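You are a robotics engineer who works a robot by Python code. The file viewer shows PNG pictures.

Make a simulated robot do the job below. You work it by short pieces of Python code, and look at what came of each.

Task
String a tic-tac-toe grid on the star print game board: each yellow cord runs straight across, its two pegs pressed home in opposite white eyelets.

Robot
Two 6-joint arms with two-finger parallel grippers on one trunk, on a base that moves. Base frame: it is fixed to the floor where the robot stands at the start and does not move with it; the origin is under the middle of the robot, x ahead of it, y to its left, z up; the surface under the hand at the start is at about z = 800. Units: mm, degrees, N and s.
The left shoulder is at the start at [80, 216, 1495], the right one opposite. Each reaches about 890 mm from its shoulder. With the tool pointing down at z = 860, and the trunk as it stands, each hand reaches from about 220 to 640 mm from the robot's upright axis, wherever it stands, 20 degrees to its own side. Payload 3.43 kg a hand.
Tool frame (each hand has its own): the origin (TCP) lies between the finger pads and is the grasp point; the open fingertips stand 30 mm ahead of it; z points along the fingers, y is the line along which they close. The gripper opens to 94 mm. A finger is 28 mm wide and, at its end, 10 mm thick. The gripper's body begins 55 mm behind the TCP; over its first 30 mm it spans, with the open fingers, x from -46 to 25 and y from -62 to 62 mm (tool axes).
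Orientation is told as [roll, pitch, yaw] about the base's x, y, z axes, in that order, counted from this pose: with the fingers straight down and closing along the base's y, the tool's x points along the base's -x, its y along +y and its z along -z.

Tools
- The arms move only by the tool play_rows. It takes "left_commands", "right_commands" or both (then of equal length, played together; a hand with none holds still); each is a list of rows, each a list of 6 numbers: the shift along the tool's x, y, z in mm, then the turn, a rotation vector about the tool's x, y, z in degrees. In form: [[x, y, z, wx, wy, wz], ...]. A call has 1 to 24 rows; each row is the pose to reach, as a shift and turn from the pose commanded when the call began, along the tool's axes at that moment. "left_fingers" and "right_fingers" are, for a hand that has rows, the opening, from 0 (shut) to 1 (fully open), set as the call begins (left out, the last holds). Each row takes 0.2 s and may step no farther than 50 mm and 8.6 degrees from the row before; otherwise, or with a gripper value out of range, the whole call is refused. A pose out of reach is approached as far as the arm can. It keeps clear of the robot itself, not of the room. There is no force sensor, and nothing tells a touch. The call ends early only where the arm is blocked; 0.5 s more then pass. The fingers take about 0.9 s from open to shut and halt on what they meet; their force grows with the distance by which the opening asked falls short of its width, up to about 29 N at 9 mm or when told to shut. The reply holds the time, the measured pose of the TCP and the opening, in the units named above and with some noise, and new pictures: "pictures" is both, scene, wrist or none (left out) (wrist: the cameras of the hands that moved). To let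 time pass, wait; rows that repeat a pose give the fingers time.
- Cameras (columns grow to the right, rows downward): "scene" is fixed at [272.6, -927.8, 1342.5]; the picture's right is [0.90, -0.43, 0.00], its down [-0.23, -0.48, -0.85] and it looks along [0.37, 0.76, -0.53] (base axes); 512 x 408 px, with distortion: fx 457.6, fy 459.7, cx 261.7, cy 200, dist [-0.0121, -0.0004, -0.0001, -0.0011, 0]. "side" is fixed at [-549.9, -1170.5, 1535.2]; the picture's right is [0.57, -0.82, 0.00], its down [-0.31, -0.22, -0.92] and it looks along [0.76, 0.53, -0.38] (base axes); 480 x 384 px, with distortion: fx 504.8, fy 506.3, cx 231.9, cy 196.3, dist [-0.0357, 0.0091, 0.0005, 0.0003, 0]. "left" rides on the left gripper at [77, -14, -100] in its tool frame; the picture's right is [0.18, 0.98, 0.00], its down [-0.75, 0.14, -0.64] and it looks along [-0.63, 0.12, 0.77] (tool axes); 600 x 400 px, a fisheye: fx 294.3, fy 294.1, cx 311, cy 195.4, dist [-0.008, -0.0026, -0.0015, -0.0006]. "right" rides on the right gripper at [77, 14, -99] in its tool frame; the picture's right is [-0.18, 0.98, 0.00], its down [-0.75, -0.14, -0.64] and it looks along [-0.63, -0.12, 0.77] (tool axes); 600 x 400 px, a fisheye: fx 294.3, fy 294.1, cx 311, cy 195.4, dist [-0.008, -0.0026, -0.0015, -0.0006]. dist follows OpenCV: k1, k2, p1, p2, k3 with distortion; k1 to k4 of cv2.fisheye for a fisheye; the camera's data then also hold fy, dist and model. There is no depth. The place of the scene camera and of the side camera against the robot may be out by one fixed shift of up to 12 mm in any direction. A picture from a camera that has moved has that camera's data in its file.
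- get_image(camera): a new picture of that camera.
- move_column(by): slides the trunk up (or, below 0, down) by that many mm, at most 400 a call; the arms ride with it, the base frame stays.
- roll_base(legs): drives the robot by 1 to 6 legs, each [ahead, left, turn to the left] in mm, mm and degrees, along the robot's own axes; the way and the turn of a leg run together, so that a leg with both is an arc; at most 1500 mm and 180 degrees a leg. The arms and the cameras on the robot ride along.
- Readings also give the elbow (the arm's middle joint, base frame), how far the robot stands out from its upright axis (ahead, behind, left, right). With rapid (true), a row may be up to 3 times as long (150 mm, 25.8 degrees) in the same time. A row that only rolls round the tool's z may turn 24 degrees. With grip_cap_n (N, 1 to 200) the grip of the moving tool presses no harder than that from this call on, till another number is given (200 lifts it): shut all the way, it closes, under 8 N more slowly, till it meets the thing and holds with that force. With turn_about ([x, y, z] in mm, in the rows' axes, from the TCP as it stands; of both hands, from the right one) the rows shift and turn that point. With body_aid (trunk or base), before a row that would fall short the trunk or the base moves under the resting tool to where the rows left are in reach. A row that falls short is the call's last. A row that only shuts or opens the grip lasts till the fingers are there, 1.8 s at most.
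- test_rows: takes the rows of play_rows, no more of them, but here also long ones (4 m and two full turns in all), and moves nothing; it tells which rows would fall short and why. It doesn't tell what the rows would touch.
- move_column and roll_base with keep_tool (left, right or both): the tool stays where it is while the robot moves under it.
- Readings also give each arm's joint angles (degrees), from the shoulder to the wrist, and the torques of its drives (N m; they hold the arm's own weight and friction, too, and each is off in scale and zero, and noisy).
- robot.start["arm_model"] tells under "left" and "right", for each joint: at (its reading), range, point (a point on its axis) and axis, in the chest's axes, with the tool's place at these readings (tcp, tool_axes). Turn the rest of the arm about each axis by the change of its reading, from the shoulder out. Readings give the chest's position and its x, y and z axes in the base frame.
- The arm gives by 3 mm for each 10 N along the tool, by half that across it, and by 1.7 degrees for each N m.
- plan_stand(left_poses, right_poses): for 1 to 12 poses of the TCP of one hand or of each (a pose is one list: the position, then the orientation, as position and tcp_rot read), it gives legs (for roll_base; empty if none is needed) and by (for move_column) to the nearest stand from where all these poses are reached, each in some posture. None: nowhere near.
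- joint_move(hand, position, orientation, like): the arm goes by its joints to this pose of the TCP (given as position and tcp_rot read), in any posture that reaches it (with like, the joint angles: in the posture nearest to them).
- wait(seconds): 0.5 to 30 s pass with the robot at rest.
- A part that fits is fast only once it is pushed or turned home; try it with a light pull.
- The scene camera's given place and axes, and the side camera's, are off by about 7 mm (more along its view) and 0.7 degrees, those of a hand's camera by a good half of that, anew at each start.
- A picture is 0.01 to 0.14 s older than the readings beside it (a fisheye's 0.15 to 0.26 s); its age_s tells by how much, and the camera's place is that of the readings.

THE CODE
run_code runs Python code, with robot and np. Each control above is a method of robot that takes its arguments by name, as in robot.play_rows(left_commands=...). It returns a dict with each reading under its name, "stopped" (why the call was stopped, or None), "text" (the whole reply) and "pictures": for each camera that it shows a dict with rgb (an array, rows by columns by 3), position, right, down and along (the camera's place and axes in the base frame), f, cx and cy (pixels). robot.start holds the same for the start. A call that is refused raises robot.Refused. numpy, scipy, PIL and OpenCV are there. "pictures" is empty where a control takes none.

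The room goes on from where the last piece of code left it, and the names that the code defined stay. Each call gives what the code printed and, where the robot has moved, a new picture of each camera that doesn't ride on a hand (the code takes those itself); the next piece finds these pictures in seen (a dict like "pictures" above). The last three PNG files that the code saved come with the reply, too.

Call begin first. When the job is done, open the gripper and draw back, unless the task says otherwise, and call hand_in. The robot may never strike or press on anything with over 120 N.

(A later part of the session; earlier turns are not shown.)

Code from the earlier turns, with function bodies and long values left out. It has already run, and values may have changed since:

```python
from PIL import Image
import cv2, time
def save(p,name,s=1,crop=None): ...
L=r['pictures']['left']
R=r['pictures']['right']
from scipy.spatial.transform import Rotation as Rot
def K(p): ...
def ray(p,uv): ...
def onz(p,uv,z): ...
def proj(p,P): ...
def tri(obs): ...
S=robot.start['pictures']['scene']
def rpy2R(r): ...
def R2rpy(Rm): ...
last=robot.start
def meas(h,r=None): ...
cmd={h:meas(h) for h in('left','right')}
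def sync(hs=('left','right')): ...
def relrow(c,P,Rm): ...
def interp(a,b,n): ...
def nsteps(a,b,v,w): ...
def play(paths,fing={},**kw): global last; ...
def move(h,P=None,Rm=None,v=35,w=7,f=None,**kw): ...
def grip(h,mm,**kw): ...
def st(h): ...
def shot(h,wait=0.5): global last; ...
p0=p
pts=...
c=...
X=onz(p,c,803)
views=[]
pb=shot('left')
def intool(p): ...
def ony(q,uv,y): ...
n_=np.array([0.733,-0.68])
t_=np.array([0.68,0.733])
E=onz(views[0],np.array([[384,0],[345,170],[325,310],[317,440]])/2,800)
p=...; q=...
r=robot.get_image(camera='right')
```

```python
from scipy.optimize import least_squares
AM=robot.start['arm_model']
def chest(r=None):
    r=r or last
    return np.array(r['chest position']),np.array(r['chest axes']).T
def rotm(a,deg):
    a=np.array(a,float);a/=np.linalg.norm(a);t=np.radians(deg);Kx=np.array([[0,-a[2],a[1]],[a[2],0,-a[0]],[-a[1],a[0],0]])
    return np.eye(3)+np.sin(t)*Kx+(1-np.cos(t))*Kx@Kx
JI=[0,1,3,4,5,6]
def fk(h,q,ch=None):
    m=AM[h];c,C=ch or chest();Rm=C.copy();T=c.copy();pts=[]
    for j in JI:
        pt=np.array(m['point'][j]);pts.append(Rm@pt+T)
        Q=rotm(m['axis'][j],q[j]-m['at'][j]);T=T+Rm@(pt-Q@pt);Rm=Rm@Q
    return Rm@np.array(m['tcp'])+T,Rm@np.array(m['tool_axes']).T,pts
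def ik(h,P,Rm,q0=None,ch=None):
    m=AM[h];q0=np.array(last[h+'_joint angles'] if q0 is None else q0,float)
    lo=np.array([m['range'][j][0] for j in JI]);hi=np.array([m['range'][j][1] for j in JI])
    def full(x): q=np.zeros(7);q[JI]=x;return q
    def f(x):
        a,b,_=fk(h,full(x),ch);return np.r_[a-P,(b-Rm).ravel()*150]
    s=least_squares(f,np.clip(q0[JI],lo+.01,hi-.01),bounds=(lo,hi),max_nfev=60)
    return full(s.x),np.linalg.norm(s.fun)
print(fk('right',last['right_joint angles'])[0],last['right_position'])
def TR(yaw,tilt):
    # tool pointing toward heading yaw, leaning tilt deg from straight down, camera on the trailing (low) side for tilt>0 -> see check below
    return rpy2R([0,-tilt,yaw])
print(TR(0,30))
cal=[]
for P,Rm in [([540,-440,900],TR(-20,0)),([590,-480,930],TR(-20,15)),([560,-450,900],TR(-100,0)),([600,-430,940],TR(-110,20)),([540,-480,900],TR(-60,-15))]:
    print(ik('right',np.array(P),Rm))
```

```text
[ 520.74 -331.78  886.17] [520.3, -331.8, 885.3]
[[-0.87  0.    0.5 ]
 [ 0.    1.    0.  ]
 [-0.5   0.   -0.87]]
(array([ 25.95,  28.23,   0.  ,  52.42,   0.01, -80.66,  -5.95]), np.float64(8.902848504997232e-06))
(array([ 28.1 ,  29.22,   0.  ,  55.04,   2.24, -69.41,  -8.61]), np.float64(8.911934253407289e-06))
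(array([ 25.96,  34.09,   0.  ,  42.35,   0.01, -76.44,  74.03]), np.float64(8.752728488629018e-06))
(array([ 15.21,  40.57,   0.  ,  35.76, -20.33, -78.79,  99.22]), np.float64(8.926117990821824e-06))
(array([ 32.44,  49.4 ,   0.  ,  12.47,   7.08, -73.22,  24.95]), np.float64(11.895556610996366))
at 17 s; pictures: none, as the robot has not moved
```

```python
move('right',[520,-350,920],TR(20,0))
for P,Rm in [([540,-440,900],TR(-20,0)),([590,-480,930],TR(-20,15)),([640,-480,900],TR(-10,32)),([560,-450,900],TR(-100,0)),([600,-430,940],TR(-110,20)),([540,-450,920],TR(-160,0)),([520,-470,960],TR(-60,-8)),([570,-450,900],TR(60,0)),([590,-420,930],TR(70,20)),([560,-450,930],TR(140,-10))]:
    q,e=ik('right',np.array(P),Rm)
    if e>1: print('skip',P,q);continue
    # go in yaw through 0 for big turns
    a=R2rpy(cmd['right'][1])[2];b=R2rpy(Rm)[2]
    if abs(a-b)>150: move('right',None,TR((a+b)/2,0),w=8)
    move('right',P,Rm,w=8); p=shot('right',0.7); st('right'); cal.append(p)
def sheet(ps,name,cols=3,s=1):
    ims=[p['rgb'] if isinstance(p,dict) else p for p in ps]
    while len(ims)%cols: ims.append(np.zeros_like(ims[0]))
    save(np.vstack([np.hstack(ims[i:i+cols]) for i in range(0,len(ims),cols)]),name,s)
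sheet(cal,'a.png')
```

```text
right [ 541.2 -440.9  900.6] [  0.   -0.3 -19.8] err [ 1.2 -0.9  0.6] [-0.1  -0.28  0.2 ] w 94.3 q [ 26.1  28.2   0.   52.8   0.1 -80.8  -6.3] t 21.3
right [ 592.  -481.7  931.9] [  0.1 -15.1 -19.9] err [ 2.  -1.7  1.9] [ 0.06 -0.13  0.13] w 94.3 q [ 28.2  29.6   0.   55.    2.4 -69.6  -9. ] t 23.0
right [ 640.2 -481.   901.8] [ -0.1 -31.9 -10. ] err [ 0.2 -1.   1.8] [-0.07  0.11 -0.05] w 94.3 q [ 28.4  32.3   0.   40.   14.2 -42.5 -26.4] t 24.9
right [ 559.7 -452.4  902. ] [ -0.1  -0.1 -99.8] err [-0.3 -2.4  2. ] [-0.08  0.12  0.2 ] w 94.3 q [ 26.2  34.1   0.   42.8  -0.1 -76.9  73.8] t 28.4
right [ 599.7 -431.8  941.9] [   0.1  -19.8 -109.8] err [-0.3 -1.8  1.9] [ 0.16 -0.16  0.23] w 94.3 q [ 15.4  40.    0.   37.3 -20.2 -79.5  98.5] t 30.1
right [ 541.1 -450.3  920.9] [  -0.2    0.2 -159.7] err [ 1.1 -0.3  0.9] [ 0.26 -0.12  0.3 ] w 94.3 q [ 27.1  28.5   0.   56.1   0.2 -84.6 132.7] t 32.6
right [ 522.1 -471.4  960. ] [  0.3   7.9 -59.9] err [ 2.1 -1.4  0. ] [ 0.06 -0.31  0.06] w 94.3 q [ 31.7  30.5   0.   59.5   4.  -96.8  28.5] t 36.2
right [ 570.6 -450.6  901.3] [ 0.   0.1 60. ] err [ 0.6 -0.6  1.3] [-0.09  0.05  0.  ] w 94.3 q [ 25.7  37.4   0.   36.9   0.  -74.2 -85.7] t 40.6
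right [ 591.2 -421.   931.7] [ -0.3 -19.8  70. ] err [ 1.2 -1.   1.7] [-0.28 -0.2  -0.1 ] w 94.3 q [  29.1   38.8    0.    37.5   20.   -80.  -103.2] t 42.3
right [ 560.1 -453.   931.3] [ -0.1  10.  140.1] err [ 0.1 -3.   1.3] [ 0.08 -0.06  0.12] w 94.3 q [  25.2   24.5    0.    63.8   -2.5  -78.6 -165.1] t 45.4
at 45 s; pictures: scene, side, a.png
```

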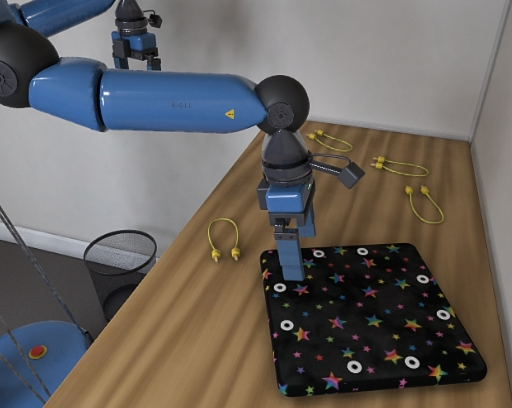

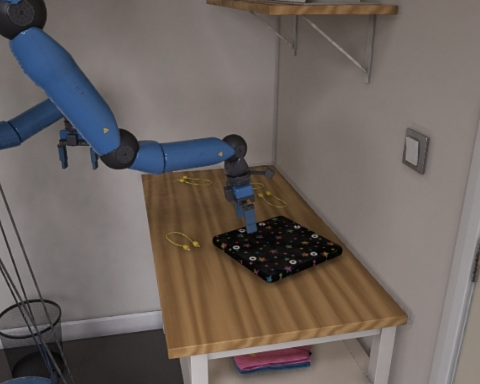

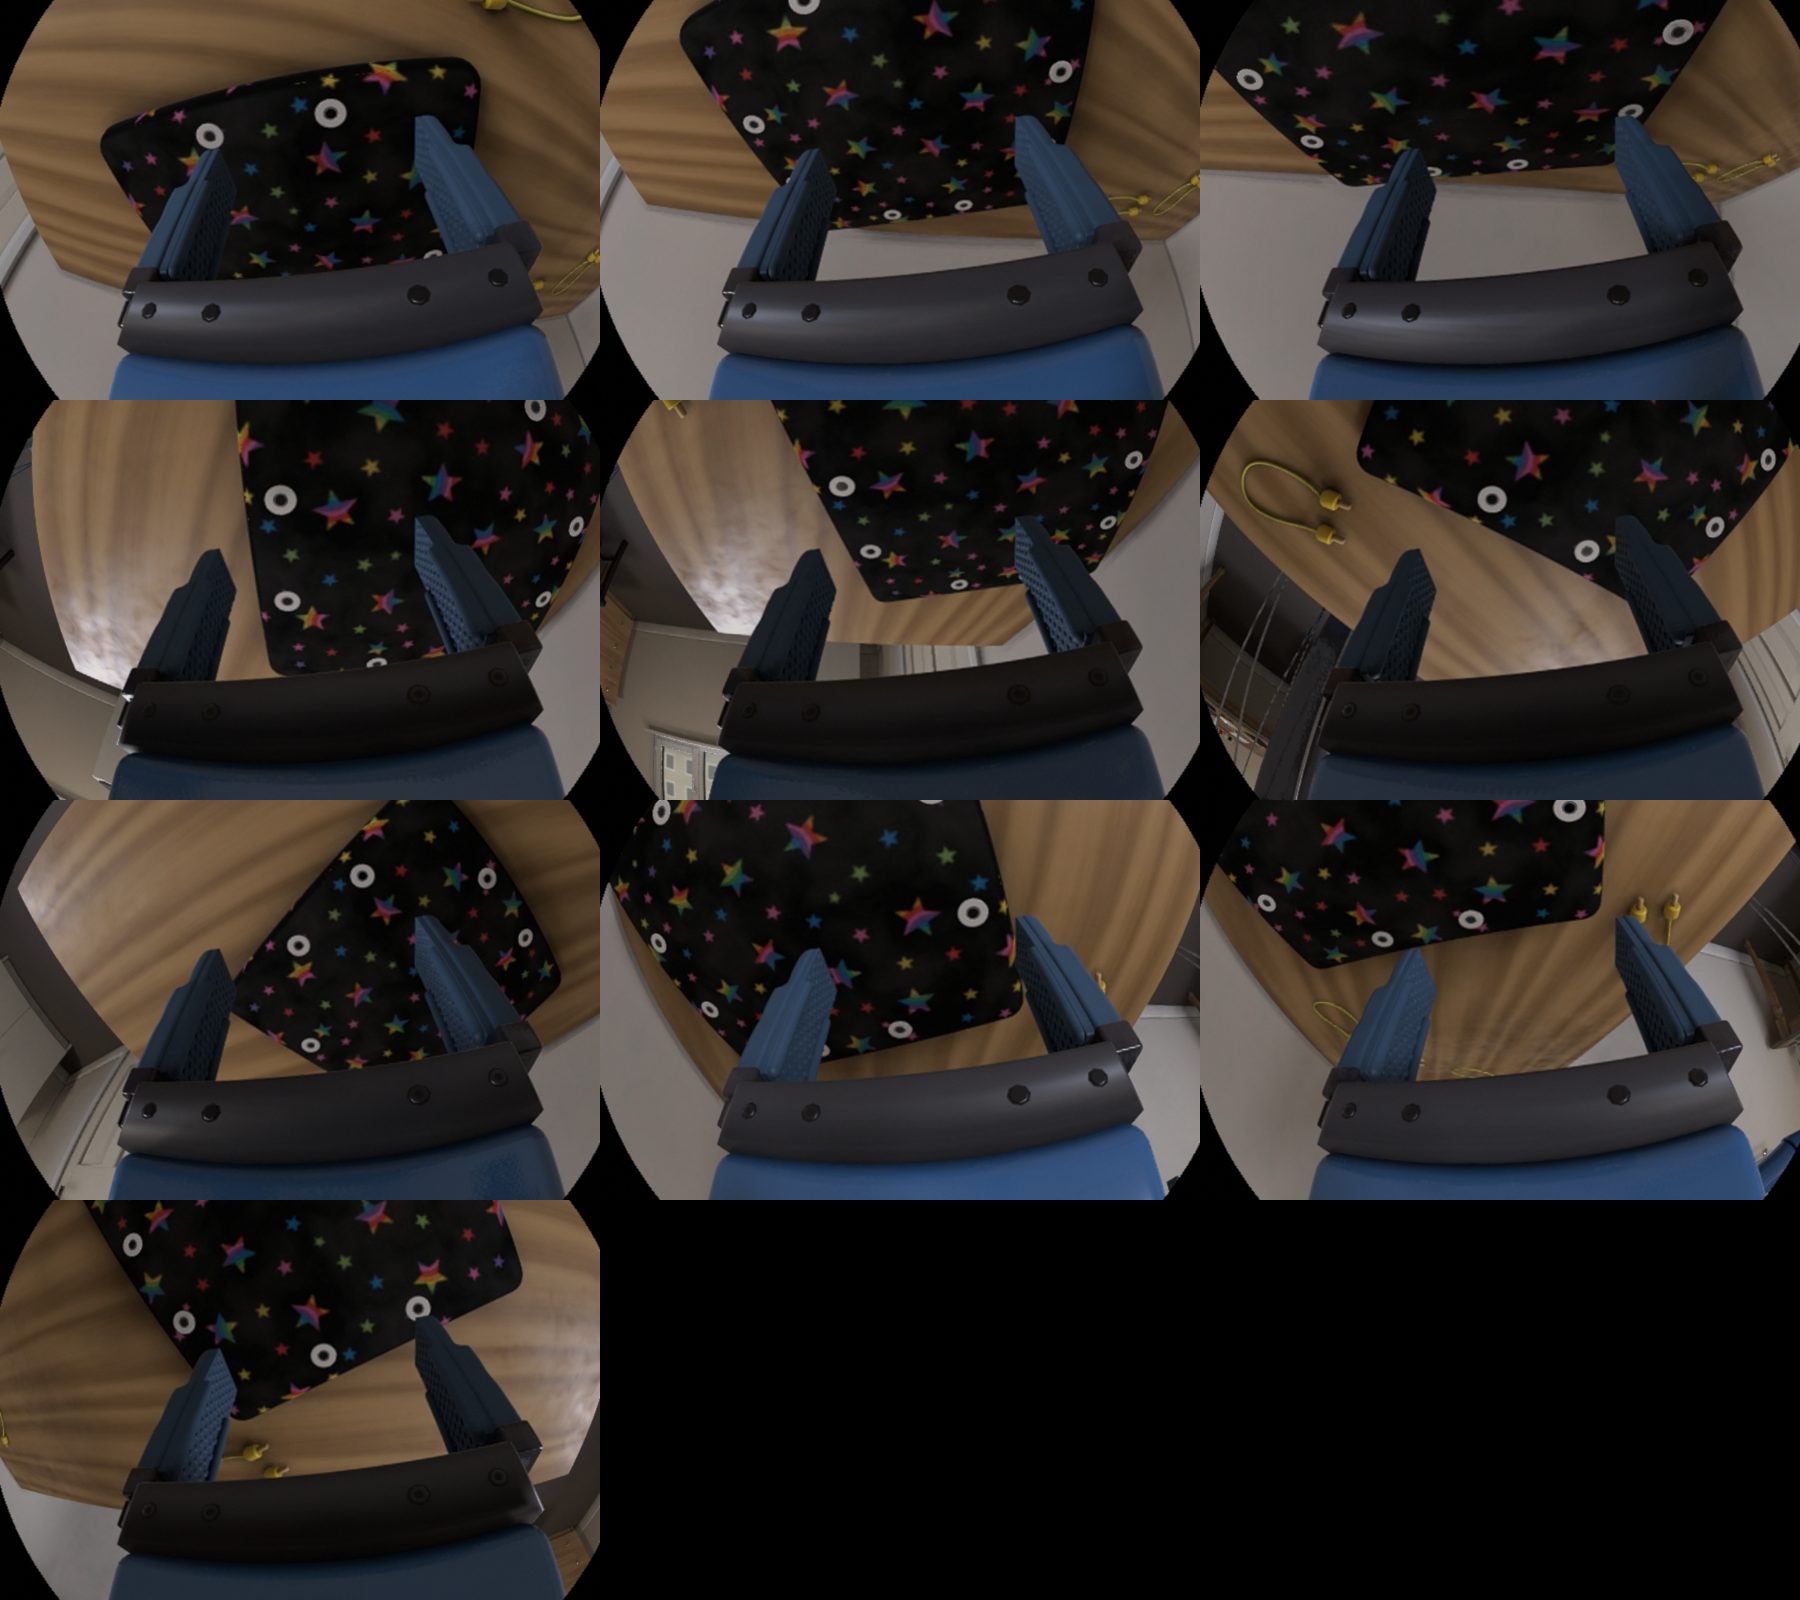

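```python
EY=np.array([[548.2,-429.3,820],[518.2,-508.3,820],[567,-612,820],[644,-641,820],[748.1,-594.1,820],[777.2,-516.4,820],[730.4,-409.3,820],[654.3,-380,820]])
def rectify(p,C,half,res,ax=None):
    g=np.arange(-half,half+1e-6,res);U,V=np.meshgrid(g,g)
    e1,e2=ax if ax is not None else (np.array([1.,0,0]),np.array([0,-1.,0]))
    P=np.array(C)+U[...,None]*e1+V[...,None]*e2
    uv=proj(p,P.reshape(-1,3)).reshape(U.shape+(2,)).astype(np.float32)
    return cv2.remap(p['rgb'],uv[...,0],uv[...,1],cv2.INTER_CUBIC),P,uv
def find_ring(p,C,half=22):
    im,P,uv=rectify(p,C,half,0.25)
    c=proj(p,C)[0]
    if not(10<c[0]<590 and 10<c[1]<390): return None
    f=im.astype(float);w=f.min(2)
    m=(w>70)&(f.max(2)-w<0.25*f.max(2))
    if m.sum()<500: return None
    lev=np.percentile(w[m],70)
    m=((w>0.5*lev)&(f.max(2)-w<0.3*f.max(2))).astype(np.uint8)
    cs,_=cv2.findContours(m,cv2.RETR_EXTERNAL,cv2.CHAIN_APPROX_NONE)
    if not cs: return None
    c=max(cs,key=cv2.contourArea)[:,0]
    if len(c)<50: return None
    Q=P[c[:,1],c[:,0]][:,:2]
    s=least_squares(lambda x:np.linalg.norm(Q-x[:2],axis=1)-x[2],np.r_[Q.mean(0),10],loss='soft_l1',f_scale=0.2)
    rms=np.sqrt(np.mean(s.fun**2))
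    if not(8<s.x[2]<12) or rms>0.5: return None
    X=np.r_[s.x[:2],C[2]]
    return proj(p,X)[0],X,s.x[2],rms
obs=[]
allv=cal+views+[p0]
for i,p in enumerate(allv):
    for k in range(8):
        o=find_ring(p,EY[k])
        if o: obs.append((i,k,o[0])); print(i,k,o[1],round(o[2],2),round(o[3],2),end=' | ')
    print()
def camfrom(p,x,mode='cam'):
    # x: correction of the camera in its own frame (shift mm, rotvec deg)
    q=dict(p)
    if mode=='cam':
        M=np.array([p['right'],p['down'],p['along']]).T;o=np.array(p['position'])
    else:
        P,Rm=p[mode]; M=Rm@NOM[p['cam']][1]; o=P+Rm@NOM[p['cam']][0]
    q['position']=o+M@x[:3];M2=M@Rot.from_rotvec(np.radians(x[3:6])).as_matrix()
    q['right'],q['down'],q['along']=M2.T
    return q
qs=[intool(p) for p in allv]
print(np.array([q['position'] for q in qs]).T)
Mn=Rot.from_matrix(np.array([np.array([q['right'],q['down'],q['along']]).T for q in qs])).mean().as_matrix()
NOM={'right':(np.mean([q['position'] for q in qs],0),Mn)};print(NOM)
for mode in('cam','tcp','cmd'):
    def f(x):
        E=np.c_[x[6:22].reshape(8,2),np.full(8,x[22])]
        return np.concatenate([proj(camfrom(allv[i],x,mode),E[k])[0]-uv for i,k,uv in obs])
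    s=least_squares(f,np.r_[np.zeros(6),EY[:,:2].ravel(),820])
    cov=np.linalg.inv(s.jac.T@s.jac)*np.mean(s.fun**2)
    print(mode,'rms',np.sqrt(np.mean(s.fun**2)),s.x[:6],np.sqrt(np.diag(cov))[[0,1,2,3,4,5,22]],s.x[22],Mn@s.x[:3]+NOM['right'][0]);print(s.x[6:22].reshape(8,2).T)
```

```text
0 0 [ 550.26 -431.02  820.  ] 10.59 0.09 | 0 1 [ 520.17 -513.51  820.  ] 10.66 0.12 | 
1 2 [ 566.71 -621.08  820.  ] 10.64 0.14 | 1 4 [ 759.21 -599.85  820.  ] 11.01 0.37 | 1 5 [ 789.2  -518.46  820.  ] 10.79 0.41 | 1 7 [ 656.91 -376.69  820.  ] 10.64 0.12 | 
2 2 [ 562.52 -623.2   820.  ] 10.79 0.12 | 2 7 [ 654.64 -372.48  820.  ] 10.86 0.14 | 
3 0 [ 544.46 -437.12  820.  ] 10.46 0.09 | 3 1 [ 514.29 -518.81  820.  ] 10.69 0.13 | 3 5 [ 789.82 -527.5   820.  ] 10.63 0.48 | 
4 0 [ 540.41 -439.95  820.  ] 10.53 0.1 | 
5 0 [ 539.79 -436.72  820.  ] 10.43 0.09 | 5 1 [ 509.7  -518.08  820.  ] 10.52 0.11 | 
6 0 [ 550.52 -431.62  820.  ] 10.36 0.1 | 6 1 [ 520.87 -511.84  820.  ] 10.43 0.12 | 6 2 [ 571.44 -621.86  820.  ] 10.65 0.14 | 6 6 [ 741.19 -410.39  820.  ] 10.53 0.22 | 6 7 [ 660.57 -380.74  820.  ] 10.51 0.12 | 
7 0 [ 538.58 -424.66  820.  ] 10.61 0.11 | 7 3 [ 642.26 -649.18  820.  ] 10.57 0.33 | 7 4 [ 754.36 -597.51  820.  ] 10.86 0.21 | 7 5 [ 784.95 -515.7   820.  ] 10.97 0.27 | 7 7 [ 651.33 -372.62  820.  ] 10.91 0.19 | 
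8 5 [ 781.03 -518.85  820.  ] 10.65 0.19 | 8 6 [ 730.08 -408.06  820.  ] 10.64 0.19 | 8 7 [ 649.02 -378.03  820.  ] 10.68 0.18 | 
9 0 [ 536.4  -432.77  820.  ] 10.4 0.11 | 9 6 [ 727.33 -411.69  820.  ] 10.45 0.13 | 9 7 [ 646.85 -381.86  820.  ] 10.48 0.14 | 

11 0 [ 545.43 -436.97  820.  ] 10.61 0.09 | 11 6 [ 741.89 -415.14  820.  ] 10.96 0.27 | 11 7 [ 659.14 -384.66  820.  ] 10.93 0.16 | 

[[  76.55   76.45   77.21   77.9    78.32   77.13   78.24   79.34   77.9    77.71   77.45   77.31   76.39]
 [  14.23   14.17   14.87   15.27   15.1    15.47   14.32   14.11   13.43   13.84   14.72   14.08   14.52]
 [-101.2   -99.42  -98.14  -98.36 -100.13  -99.79 -100.53 -100.16  -98.69 -100.05 -100.27  -99.98  -99.92]]
{'right': (array([ 77.53,  14.47, -99.74]), array([[-0.18, -0.75, -0.63],
       [ 0.98, -0.14, -0.12],
       [-0.  , -0.64,  0.77]]))}
cam rms 0.5801771174437123 [-4.09 -1.85  7.85  0.26 -0.14  0.09] [0.37 0.61 0.37 0.11 0.1  0.07 0.59] 828.4743764408473 [ 74.73   9.78 -92.53]
[[ 543.12  515.53  562.91  636.51  738.74  766.63  720.86  645.97]
 [-433.3  -507.93 -610.42 -638.44 -591.51 -516.67 -414.39 -386.52]]
tcp rms 0.5986168746888673 [-3.9  -1.9   7.68  0.23 -0.19 -0.01] [0.38 0.62 0.39 0.12 0.1  0.07 0.61] 829.0808748960609 [ 74.83  10.   -92.64]
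[[ 542.63  515.12  562.2   636.86  738.5   766.56  719.9   645.16]
 [-433.19 -507.59 -610.52 -636.9  -590.23 -515.97 -414.48 -386.44]]
cmd rms 0.786149643639219 [-4.42 -1.94  7.22  0.16  0.05  0.03] [0.5  0.82 0.51 0.15 0.13 0.1  0.8 ] 827.2186208743283 [ 75.26   9.55 -92.96]
[[ 542.22  513.86  561.33  636.45  737.65  766.04  719.4   644.58]
 [-431.85 -507.21 -609.49 -635.98 -588.91 -514.18 -412.19 -384.39]]
at 45 s; pictures: none, as the robot has not moved
```

```python
def posefuse(p):
    # tool pose: mean of TCP reading and the one implied by the camera data
    P,Rm=p['tcp'];o,M=NOM[p['cam']]
    Mc=np.array([p['right'],p['down'],p['along']]).T;R2=Mc@M.T
    Rf=Rot.from_matrix(np.array([Rm,R2])).mean().as_matrix()
    P2=np.array(p['position'])-Rot.from_matrix(R2).as_matrix()@o
    return (P+P2)/2,Rf
for p in allv: p['fuse']=posefuse(p)
BM=np.array([[-3,1],[-3,-1],[-1,-3],[1,-3],[3,-1],[3,1],[1,3],[-1,3]],float)
def board(b,d1=None,d2=None):
    d1=d1 or BD[0];d2=d2 or BD[1]
    Q=np.where(np.abs(BM)>2,np.sign(BM)*d1,BM*d2)
    return np.c_[Q,np.zeros(8)]@rotm([0,0,1],b[3]).T+b[:3]
def toolcam(h,x):
    o,M=NOM[h];M2=M@Rot.from_rotvec(np.radians(x[3:6])).as_matrix()
    q={k:v for k,v in CI[h].items()};q['position']=o+M@x[:3];q['right'],q['down'],q['along']=M2.T;return q
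CI={h:{k:pp[k] for k in('f','fy','cx','cy','dist','model')} for h,pp in(('right',R),('left',L))}
def place(q,P,Rm):
    r=dict(q);r['position']=P+Rm@q['position']
    for k in('right','down','along'): r[k]=Rm@q[k]
    return r
fc=np.array([[438.5,297.5],[472.5,381],[832,235],[830.5,325]])/2-.5+.0
nv=len(allv)
def f(x,usef):
    q=toolcam('right',x[:6]);E=board(x[6:10],x[10],x[11]);d=x[13:].reshape(nv,6)
    cs=[place(q,p['fuse'][0]+d[i,:3],Rot.from_rotvec(np.radians(d[i,3:])).as_matrix()@p['fuse'][1]) for i,p in enumerate(allv)]
    r=[(proj(cs[i],E[k])[0]-uv)/0.15 for i,k,uv in obs]+[(d/[.4,.4,.4,.08,.08,.08]).ravel()]
    y=x[12];r.append((proj(q,[[14,-y,30],[-14,-y,30],[14,y,30],[-14,y,30]])-fc).ravel()/usef)
    return np.concatenate(r)
for usef in(100,0.6):
    s=least_squares(f,np.r_[-4,-2,8,0,0,0,641,-512,828,-20.5,120,40,48,np.zeros(nv*6)],args=(usef,))
    cov=np.linalg.inv(s.jac.T@s.jac)
    print(s.x[:13],'\n',np.sqrt(np.diag(cov))[:13],'\n',toolcam('right',s.x[:6])['position'],np.sqrt(np.mean(s.fun[:2*len(obs)]**2)),np.sqrt(np.mean(s.fun[2*len(obs):-8]**2)),s.fun[-8:]*usef)
CAL={'right':s.x[:6].copy()};BD=s.x[10:12].copy();B0=s.x[6:10].copy()
def cam(p,pose=None):
    P,Rm=pose or posefuse(p)
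    q=place(toolcam(p['cam'],CAL[p['cam']]),P,Rm);q['rgb']=p['rgb'];return q
c0,c1,c2=cam(p0),cam(views[0]),cam(views[1])
for nm,a,b,c in[('tipA',[566,193.5],[672,236],[783,219]),('tipB',[594,290],[787,234],[679,255]),('headA',[628,181.5],[672,175],[797,273]),('headB',[652,279.5],[793,175],[696,306])]:
    print(nm,tri([(c0,np.array(a)/2-.5),(c1,np.array(b)/2-.5),(c2,np.array(c)/2-.5)]))
save(views[1],'a.png',12,(135,8,190,60))
save(views[1],'b.png',10,(320,100,425,180))
```

```text
[  -4.15   -2.22    7.06    0.05   -0.09    0.01  641.43 -512.24  829.04  -20.28  119.66   39.87   48.4 ] 
 [ 0.25  0.53  0.48  0.06  0.09  0.09  0.32  0.27  0.8   0.11  0.33  0.11 27.27] 
 [ 75.51   9.88 -92.9 ] 0.4261576154491318 0.5938893873767609 [ 0.19 -1.56  1.14 -0.31  0.6  -2.34  0.85  1.14]
[  -4.05   -2.59    7.03    0.03   -0.06   -0.03  641.68 -512.29  828.48  -20.23  119.92   39.96   48.39] 
 [0.23 0.22 0.35 0.06 0.08 0.07 0.28 0.25 0.4  0.1  0.3  0.1  0.2 ] 
 [ 75.79  10.03 -92.69] 0.42525140048461035 0.6205387382992885 [-0.11 -0.99  0.84  0.21  0.33 -1.62  0.54  1.81]
tipA (array([ 481.57, -305.  ,  807.31]), [[-0.3, -0.7], [0.9, 0.1], [0.2, 0.2]])
tipB (array([ 515.97, -315.91,  807.84]), [[-0.2, -1.0], [0.5, 0.5], [-0.3, 0.6]])
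headA (array([ 488.07, -285.84,  808.17]), [[0.2, -0.6], [1.2, 0.3], [0.5, -0.2]])
headB (array([ 522.68, -296.92,  807.96]), [[-0.2, -0.5], [1.0, 0.1], [0.4, -0.1]])
at 45 s; pictures: a.png, b.png
```

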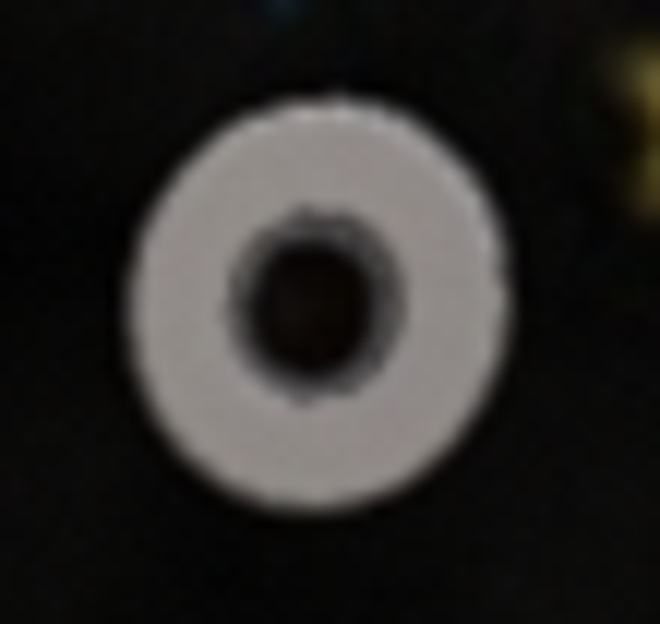

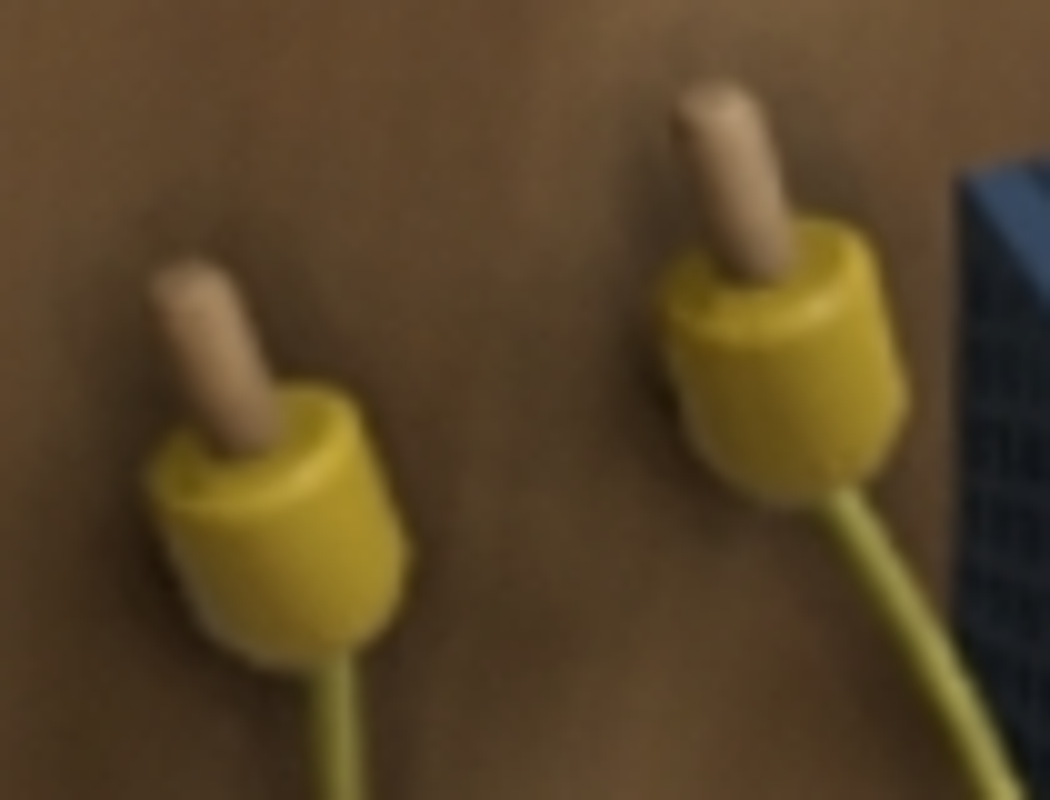

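```python
PG=dict(rh=8.,lh=18.,rp=2.9,lp=14.,ch=2.5)
TH=np.linspace(0,2*np.pi,40,endpoint=False)
def perp(a):
    u=np.cross(a,[0,0,1.]) if abs(a[2])<.9 else np.cross(a,[1.,0,0]);u/=np.linalg.norm(u);return u,np.cross(a,u)
def circ(C,a,s,r):
    u,v=perp(a);return C+a*s+r*(np.outer(np.cos(TH),u)+np.outer(np.sin(TH),v))
def pegparts(C,a,g=None):
    # C: centre of the shoulder (underside of head); a: toward the pin tip
    g=g or PG
    H=np.vstack([circ(C,a,0,g['rh']-.8),circ(C,a,-.8,g['rh']),circ(C,a,-g['lh']+g['ch'],g['rh']),circ(C,a,-g['lh'],g['rh']-g['ch'])])
    Pn=np.vstack([circ(C,a,0,g['rp']),circ(C,a,g['lp']-1,g['rp']),circ(C,a,g['lp'],g['rp']-1)])
    return H,Pn
from scipy.spatial import ConvexHull
def hull(uv): return uv[ConvexHull(uv).vertices]
def sdist(poly,pts):
    e=np.roll(poly,-1,0)-poly;n=np.c_[e[:,1],-e[:,0]];n/=np.linalg.norm(n,axis=1,keepdims=True)+1e-12
    return (pts@n.T-(n*poly).sum(1)).max(1)
def overlay(c,pegs,name=None,s=10,pad=14,extra=[],g=None):
    polys=[hull(proj(c,X)) for C,a in pegs for X in pegparts(C,a,g)]+[proj(c,X) for X in extra]
    A=np.vstack(polys);x0,y0=np.maximum(0,np.floor(A.min(0)-pad)).astype(int);x1,y1=np.minimum([600,400],np.ceil(A.max(0)+pad)).astype(int)
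    im=cv2.resize(c['rgb'][y0:y1,x0:x1],None,fx=s,fy=s,interpolation=cv2.INTER_CUBIC)
    im=np.clip(im*1.3,0,255).astype(np.uint8)
    for P in polys: cv2.polylines(im,[np.round(((P-[x0,y0]+.5)*s-.5)*16).astype(np.int32)],True,(0,255,255),1,cv2.LINE_AA,4)
    if name: Image.fromarray(im).save(name)
    return im
def hcat(ims,name):
    H=max(i.shape[0] for i in ims);Image.fromarray(np.hstack([np.pad(i,((0,H-i.shape[0]),(0,4),(0,0))) for i in ims])).save(name)
def fitpegs(cs,mk,x0,prior=None,iters=3,valid=None):
    # mk(x)->(C,a,g). Analysis by synthesis: local colours for head, pin, background are estimated, edges matched along normals
    x=np.array(x0,float)
    for it in range(iters):
        C,a,g=mk(x);ed=[]
        for ci,c in enumerate(cs):
            im=c['rgb'].astype(np.float32);Hs=[hull(proj(c,X)) for X in pegparts(C,a,g)]
            Y=(im[...,1]-im[...,2])/(im[...,1]+im[...,2]+20) ; Lm=im[...,0]+im[...,2]
            for k,P in enumerate(Hs):
                Pc=np.vstack([P,P[:1]]);d=np.r_[0,np.cumsum(np.linalg.norm(np.diff(Pc,axis=0),axis=1))]
                ss=np.arange(0,d[-1],1.);Q=np.c_[np.interp(ss,d,Pc[:,0]),np.interp(ss,d,Pc[:,1])]
                T=np.roll(Q,-1,0)-np.roll(Q,1,0);N=np.c_[T[:,1],-T[:,0]];N/=np.linalg.norm(N,axis=1,keepdims=True)
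                ok=sdist(Hs[1-k],Q)>(1.5 if k==1 else 1.0)
                if k==0: ok&=np.linalg.norm(Q-proj(c,C-a*(g['lh']+1))[0],axis=1)>5
                if valid is not None: ok&=valid(ci,Q)
                rg=4 if it==0 else 2.5;t=np.arange(-rg-1,rg+1.01,.25)
                for qq,nn in zip(Q[ok],N[ok]):
                    uv=(qq+t[:,None]*nn).astype(np.float32)
                    pr=cv2.remap(Y if k==0 else Lm,uv[None,:,0],uv[None,:,1],cv2.INTER_CUBIC)[0]
                    gr=pr[:-8]-pr[8:];j=gr.argmax()
                    if gr[j]>(0.1 if k==0 else 22) and 0<j<len(gr)-1: ed.append((ci,k,*(qq+t[j+4]*nn)))
        ed=np.array(ed)
        def f(x):
            C,a,g=mk(x);r=[]
            for ci,c in enumerate(cs):
                for k,X in enumerate(pegparts(C,a,g)):
                    m=(ed[:,0]==ci)&(ed[:,1]==k)
                    if m.any(): r.append(sdist(hull(proj(c,X)),ed[m,2:]))
            if prior: r.append(prior(x))
            return np.concatenate(r)
        s=least_squares(lambda d:f(x+d-1),np.ones(len(x)),loss='soft_l1',f_scale=.4,diff_step=1e-3);x=x+s.x-1
    return x,np.sqrt(np.mean(s.fun**2)),len(ed)
def hd(yaw,el=0):
    y,e=np.radians([yaw,el]);return np.array([np.cos(y)*np.cos(e),np.sin(y)*np.cos(e),np.sin(e)])
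ims=[]
for C in([485.3,-294.5,808],[519.8,-305.3,808]):
    mk=lambda x:(x[:3],hd(x[3]),dict(rh=x[4],lh=x[5],rp=x[6],lp=x[7],ch=x[8]))
    x,e,n=fitpegs([c0,c1,c2],mk,np.r_[C,-109,8,18,2.9,13,2.5]);print(x,e,n)
    C,a,g=mk(x);ims.append([overlay(c,[(C,a)],g=g,pad=8) for c in(c0,c1,c2)])
hcat(ims[0],'a.png');hcat(ims[1],'b.png')
```

```text
[ 484.9  -293.54  808.78 -106.58    7.46   16.63    2.14   12.09    3.46] 0.8059031815706702 298
[ 519.3  -304.36  807.65 -105.82    7.48   15.53    2.13   12.42    1.98] 0.7085443261441573 281
at 45 s; pictures: a.png, b.png
```

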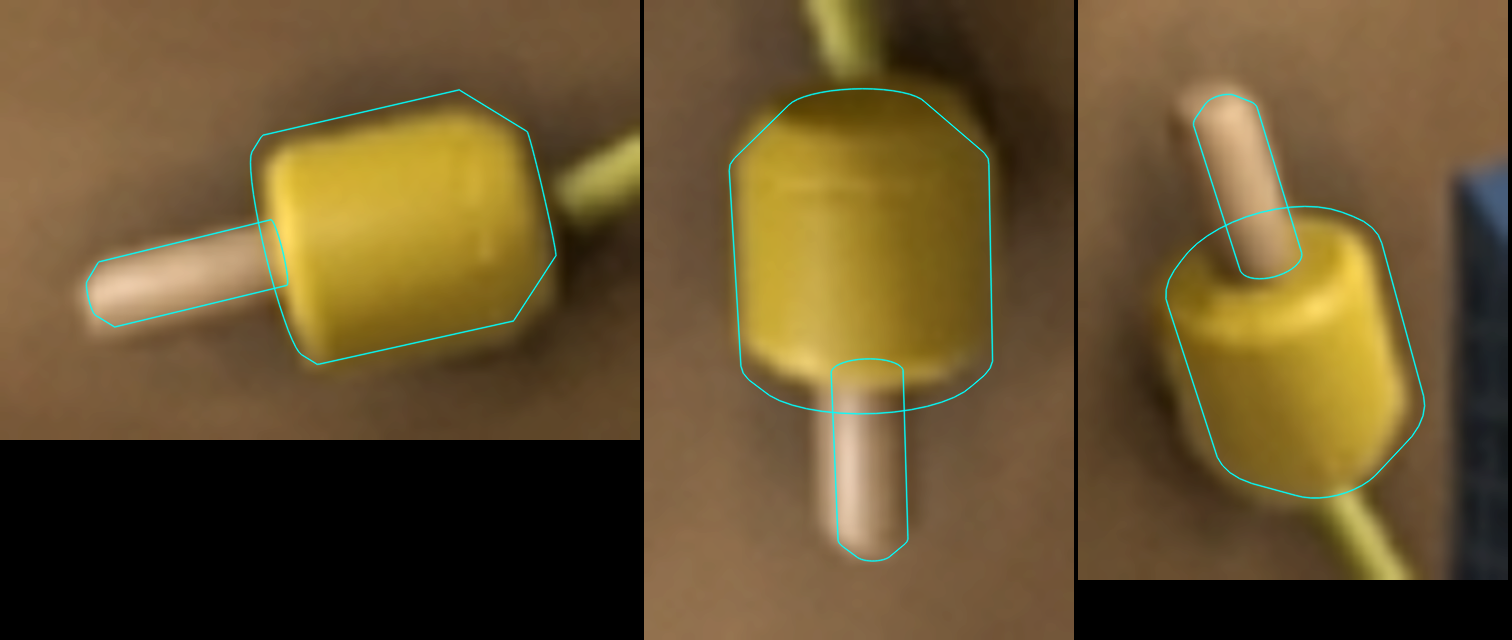

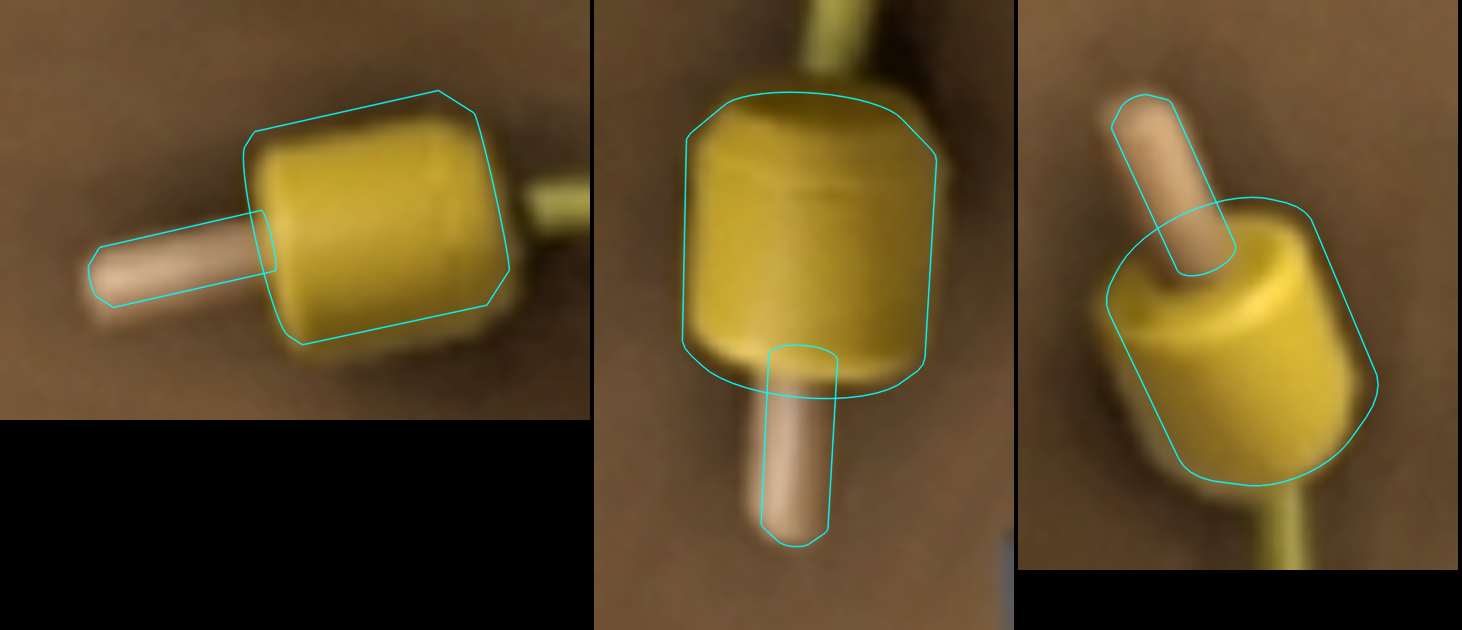

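```python
move('right',[520,-400,960],TR(60,0),w=8); move('right',[450,-400,980],TR(-20,0),w=8)
move('left',[450,200,1010],TR(110,0) ,w=8) if False else None
move('left',[480,120,1010],TR(-70,0),w=8); pl1=shot('left')
move('left',[430,200,1010],TR(0,0),w=8); pl2=shot('left')
move('left',[430,200,1010],TR(90,0),w=8); pl3=shot('left'); st('left')
save(pl1,'a.png',2);save(pl2,'b.png',2);save(pl3,'c.png',2)
```

```text
left [ 430.   199.3 1009.7] [ 0.1  0.1 90. ] err [ 0.  -0.7 -0.3] [-0.1  0.1 -0. ] w 94.1 q [  -2.4    0.7    0.   110.8    0.1 -111.6   92.5] t 59.2
at 59 s; pictures: scene, side, a.png, b.png, c.png
```

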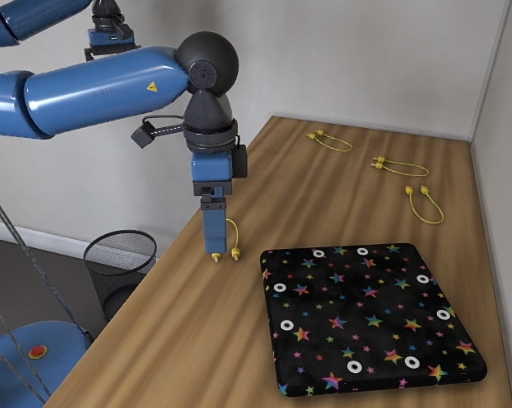

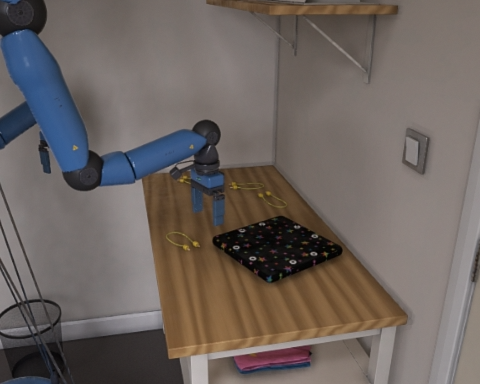

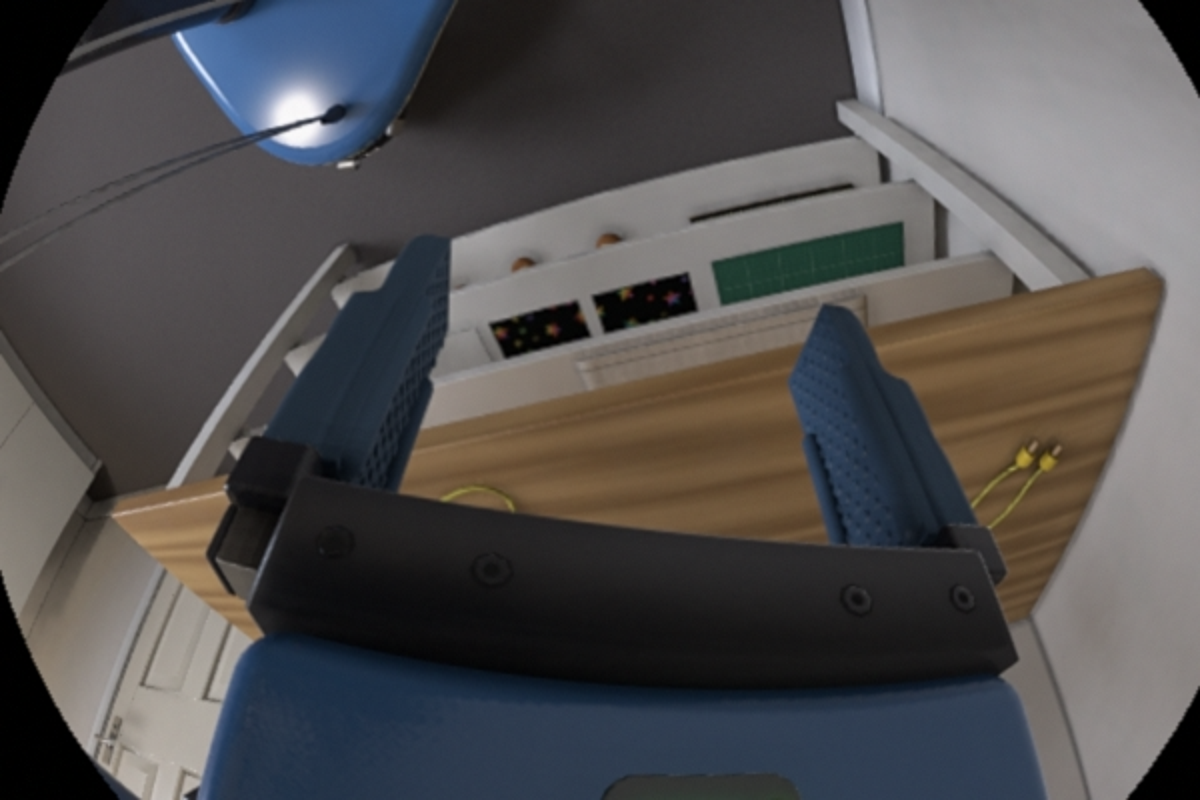

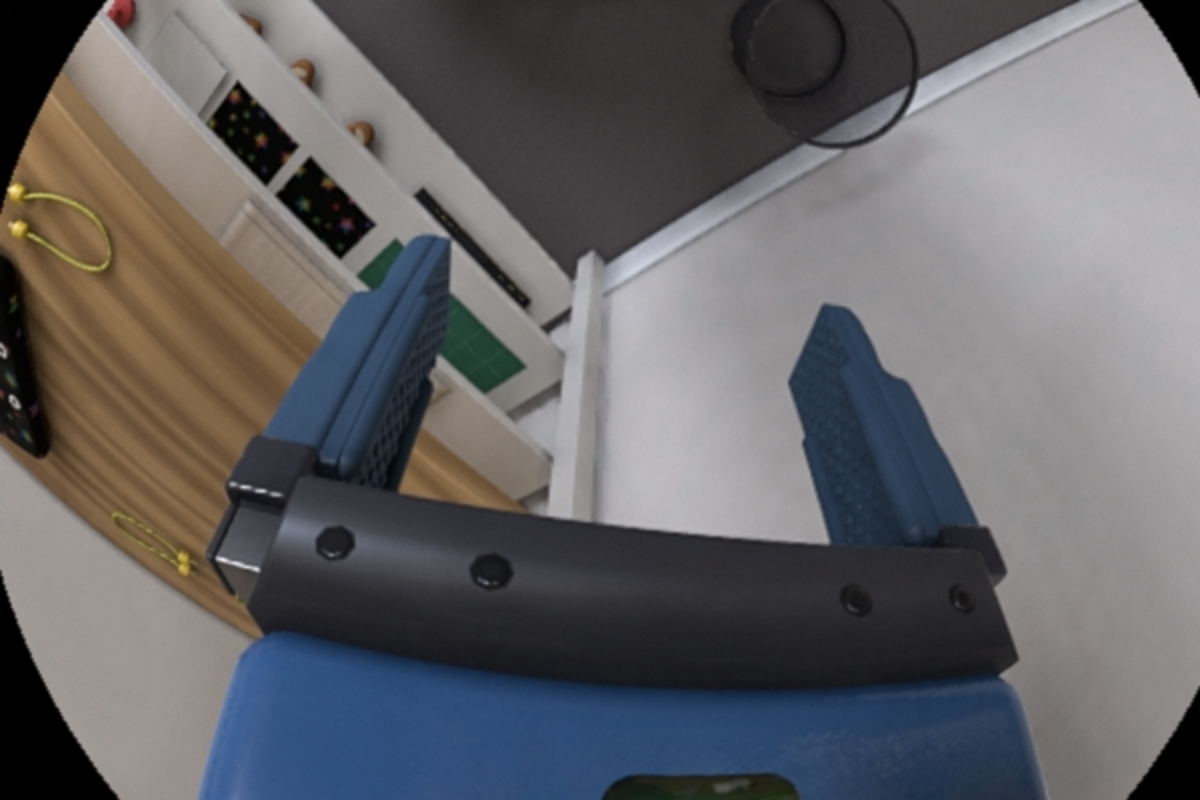

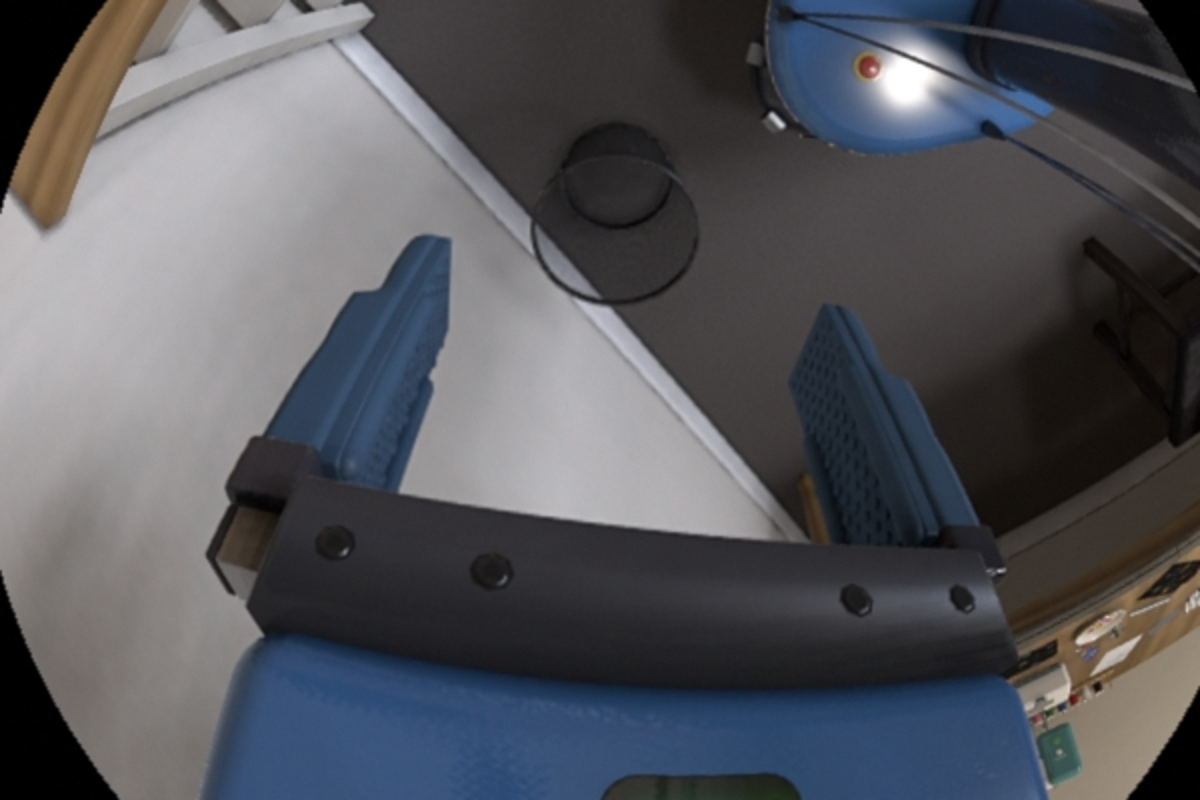

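```python
def nt(X): X=np.atleast_2d(X);return np.c_[X[:,:2]@n_,X[:,:2]@t_,X[:,2:]]
def xy(n,t,z=None):
    v=n*n_+t*t_;return v if z is None else np.r_[v,z]
X,e=tri([(pl3,[616/2,229/2]),(S,[120,252]),(pl2,[830/2,55/2])]);print('basket rim centre',X,nt(X),e)
print(nt(onz(pl3,np.array([[533,230],[698,230],[616,156],[616,303]])/2,X[2])))
print('leg feet',nt(onz(pl1,np.array([[838,101],[340,243]])/2,0)),nt(onz(pl2,np.array([[593,250]])/2,0)),nt(onz(pl3,np.array([[374,14]])/2,0)))
print('shelf',[ (nt(a),b) for a,b in [tri([(pl1,[912/2,182/2]),(pl2,[563/2,358/2])]),tri([(pl1,[990/2,253/2]),(pl2,[551/2,463/2])])]])
for z in(100,150,200): print(z,nt(onz(pl1,np.array([[855,137],[650,180],[460,237]])/2,z)))
print('top edge',nt(onz(pl1,np.array([[1162,281],[900,340],[600,410],[112,515]])/2,800)))
print('wheel',onz(pl3,np.array([[748,55],[765,122],[778,131]])/2,80),onz(pl1,np.array([[340,168],[358,166],[400,128]])/2,80))
print('chair',nt(onz(pl3,np.array([[1088,243],[1100,328]])/2,0)))
EY=board(B0);print(nt(EY))
def mkch(n,t,hdg,z): return (np.r_[xy(n,t),z],rotm([0,0,1],hdg))
def bestik(h,P,Rm,ch):
    out=[]
    for q7 in(-120,0,120):
        q,e=ik(h,np.array(P,float),Rm,[0,30,0,50,0,-70,q7],ch);out.append((round(e,1),q))
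        if e<.1:break
    return min(out,key=lambda o:o[0])
for z in(1495,1400,1320):
    ch=mkch(205,230,-42.85,z);print('z',z)
    for k,yaw in[(4,-20),(5,-20),(0,-20),(1,-20),(2,70),(3,70),(6,70),(7,70)]:
        Rm=TR(yaw,25);print(k,*bestik('right',EY[k]+[0,0,10]-Rm@[-6,0,30],Rm,ch))
    Rm=TR(73,-65);print('pick',*bestik('right',np.array([485,-294,808])-Rm@[-6,0,30],Rm,ch))
    Rm=TR(60,-65);print('pick on board',*bestik('right',np.array([600,-520,836])-Rm@[-6,0,30],Rm,ch))
```

```text
basket rim centre [379.55 483.09 290.57] [[-50.29 612.2  290.57]] [[1.6, 0.2], [1.1, -0.1], [0.3, 0.6]]
[[  28.37  716.47  290.57]
 [-120.86  516.5   290.57]
 [  46.12  546.25  290.57]
 [-152.13  694.75  290.57]]
leg feet [[ 509.83  781.43    0.  ]
 [ 494.8  -298.31    0.  ]] [[502.93 777.03   0.  ]] [[502.33 768.13   0.  ]]
shelf [(array([[556.93, 782.02, 328.96]]), [[0.5, -0.8], [-0.9, -0.1]]), (array([[532.46, 760.23, 596.22]]), [[0.7, -1.0], [-1.1, -0.0]])]
100 [[555.08 772.54 100.  ]
 [550.08 387.05 100.  ]
 [547.64  13.06 100.  ]]
150 [[537.18 755.85 150.  ]
 [532.43 389.47 150.  ]
 [530.11  34.04 150.  ]]
200 [[519.28 739.15 200.  ]
 [514.78 391.9  200.  ]
 [512.58  55.01 200.  ]]
top edge [[ 458.98  825.33  800.  ]
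 [ 454.18  560.15  800.  ]
 [ 454.26  343.48  800.  ]
 [ 449.76 -316.26  800.  ]]
wheel [[211.27 199.54  80.  ]
 [150.08 311.4   80.  ]
 [122.18 321.62  80.  ]] [[ 130.83 -343.19   80.  ]
 [ 165.33 -323.87   80.  ]
 [ 217.23 -218.16   80.  ]]
chair [[ -817.92  -310.43     0.  ]
 [-1139.72  -314.71     0.  ]]
[[692.67  51.59 828.48]
 [723.41 -22.17 828.48]
 [827.95 -65.21 828.48]
 [901.71 -34.47 828.48]
 [944.75  70.07 828.48]
 [914.01 143.84 828.48]
 [809.47 186.88 828.48]
 [735.71 156.14 828.48]]
z 1495
4 32.1 [ -1.87  45.     0.    12.48  14.93 -31.63 -31.5 ]
5 15.4 [ -9.58  44.19   0.    12.47  10.22 -31.14 -20.68]
0 0.0 [  0.63  -5.45   0.    87.22  11.32 -59.12 -27.36]
1 0.0 [ 12.72   0.86   0.    80.44  16.24 -61.54 -40.85]
2 53.9 [  16.33   46.99    0.     12.48   19.25  -67.26 -136.54]
3 93.9 [  11.65   48.94    0.     12.48   20.15  -61.23 -131.78]
6 31.2 [  -8.12   45.44    0.     12.48   26.01  -61.78 -116.97]
7 0.0 [  -5.26   29.62    0.     39.11   24.34  -77.91 -114.7 ]
pick 0.0 [-58.25  15.49   0.    31.67 -50.08 -93.93 -38.36]
pick on board 51.0 [-24.31  36.52   0.    12.47 -62.77 -72.63 -48.56]
z 1400
4 0.0 [ -1.53  39.34   0.    40.09  10.64 -56.42 -25.41]
5 0.0 [ -9.46  32.82   0.    51.75   6.48 -60.33 -15.39]
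0 0.0 [  0.64  -7.09   0.   106.03  10.   -76.01 -23.93]
1 0.0 [ 12.72  -0.9    0.    99.62  14.54 -78.33 -35.95]
2 14.6 [  16.71   54.04    0.     12.48   19.04  -80.76 -134.6 ]
3 55.7 [  12.14   55.85    0.     12.48   19.96  -73.68 -129.91]
6 0.0 [  -7.65   41.74    0.     35.62   24.18  -84.83 -109.  ]
7 0.0 [  -5.26   23.02    0.     67.82   24.02  -98.12 -105.68]
pick 0.0 [ -58.25    1.48    0.     71.93  -54.6  -110.16  -59.55]
pick on board 2.1 [-25.2   42.18   0.    12.47 -62.66 -84.65 -53.12]
z 1320
4 0.0 [ -1.53  36.23   0.    60.23   9.24 -73.21 -22.17]
5 0.0 [ -9.46  31.51   0.    68.4    5.81 -75.59 -13.62]
0 0.0 [  0.64  -4.96   0.   118.49   9.7  -90.38 -21.43]
1 0.0 [ 12.72   1.12   0.   111.91  14.25 -92.21 -32.39]
2 0.0 [  16.78   48.46    0.     37.57   19.43 -101.92 -128.26]
3 30.7 [  12.36   61.97    0.     12.48   19.97  -83.86 -128.06]
6 0.0 [  -7.65   37.72    0.     57.59   24.58 -101.21 -101.61]
7 0.0 [  -5.26   23.34    0.     81.7    25.57 -111.02  -99.55]
pick 13.4 [ -57.58   -3.41    0.     91.8   -60.56 -115.    -73.79]
pick on board 0.0 [-25.21  27.44   0.    55.66 -63.41 -98.16 -78.42]
at 59 s; pictures: none, as the robot has not moved
```

```python
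move('left',[400,330,1020],TR(20,5),w=8)
move('right',[430,-300,1000],TR(-10,0))
last=robot.roll_base(legs=[[0,0,-43.05]]);print(last['stopped'],last['robot x, y, heading'])
def drive_to(n,t,hdg=-42.85,**kw):
    global last
    x,y,h=last['robot x, y, heading'];d=rotm([0,0,1],-h)@np.r_[xy(n,t)-[x,y],0]
    last=robot.roll_base(legs=[[float(d[0]),float(d[1]),float(hdg-h)]],**kw);sync()
    x,y,h=last['robot x, y, heading'];print('base',last['stopped'],nt([x,y,0]),h)
drive_to(200,150)
print(last['text'])
```

```text
None [2.6, -1.0, -43.2]
base None [[200.73 145.57   0.  ]] -42.9
t: 67.1
left_position: [762.4, -53.5, 1019.5]
left_tcp_rot: [0.0, -5.4, -22.8]
left_width: 94.1
left_joint angles: [19.8, -3.5, 0.0, 117.0, 0.0, -108.3, 0.4]
left_joint torques: [-0.86, 5.55, -0.26, 6.6, -0.01, 0.13, -0.02]
left_elbow: [466.6, 75.5, 1129.0]
right_position: [355.2, -536.5, 1002.0]
right_tcp_rot: [0.1, -0.4, -53.2]
right_width: 94.3
right_joint angles: [13.7, 1.7, 0.0, 108.2, 0.0, -109.7, -3.4]
right_joint torques: [0.06, 8.74, 0.33, 6.93, 0.02, -0.02, 0.06]
right_elbow: [183.6, -278.6, 1133.1]
trunk travel left (down, up): [-826.0, 14.0]
robot x, y, heading: [246.2, -29.8, -42.9]
stands out: [477.0, 365.0, 393.0, 375.0]
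chest position: [245.1, -23.3, 1494.2]
chest axes: [[0.7318, -0.6815, 0.001], [0.6815, 0.7318, 0.0013], [-0.0016, -0.0003, 1.0]]
at 67 s; pictures: scene, side
```

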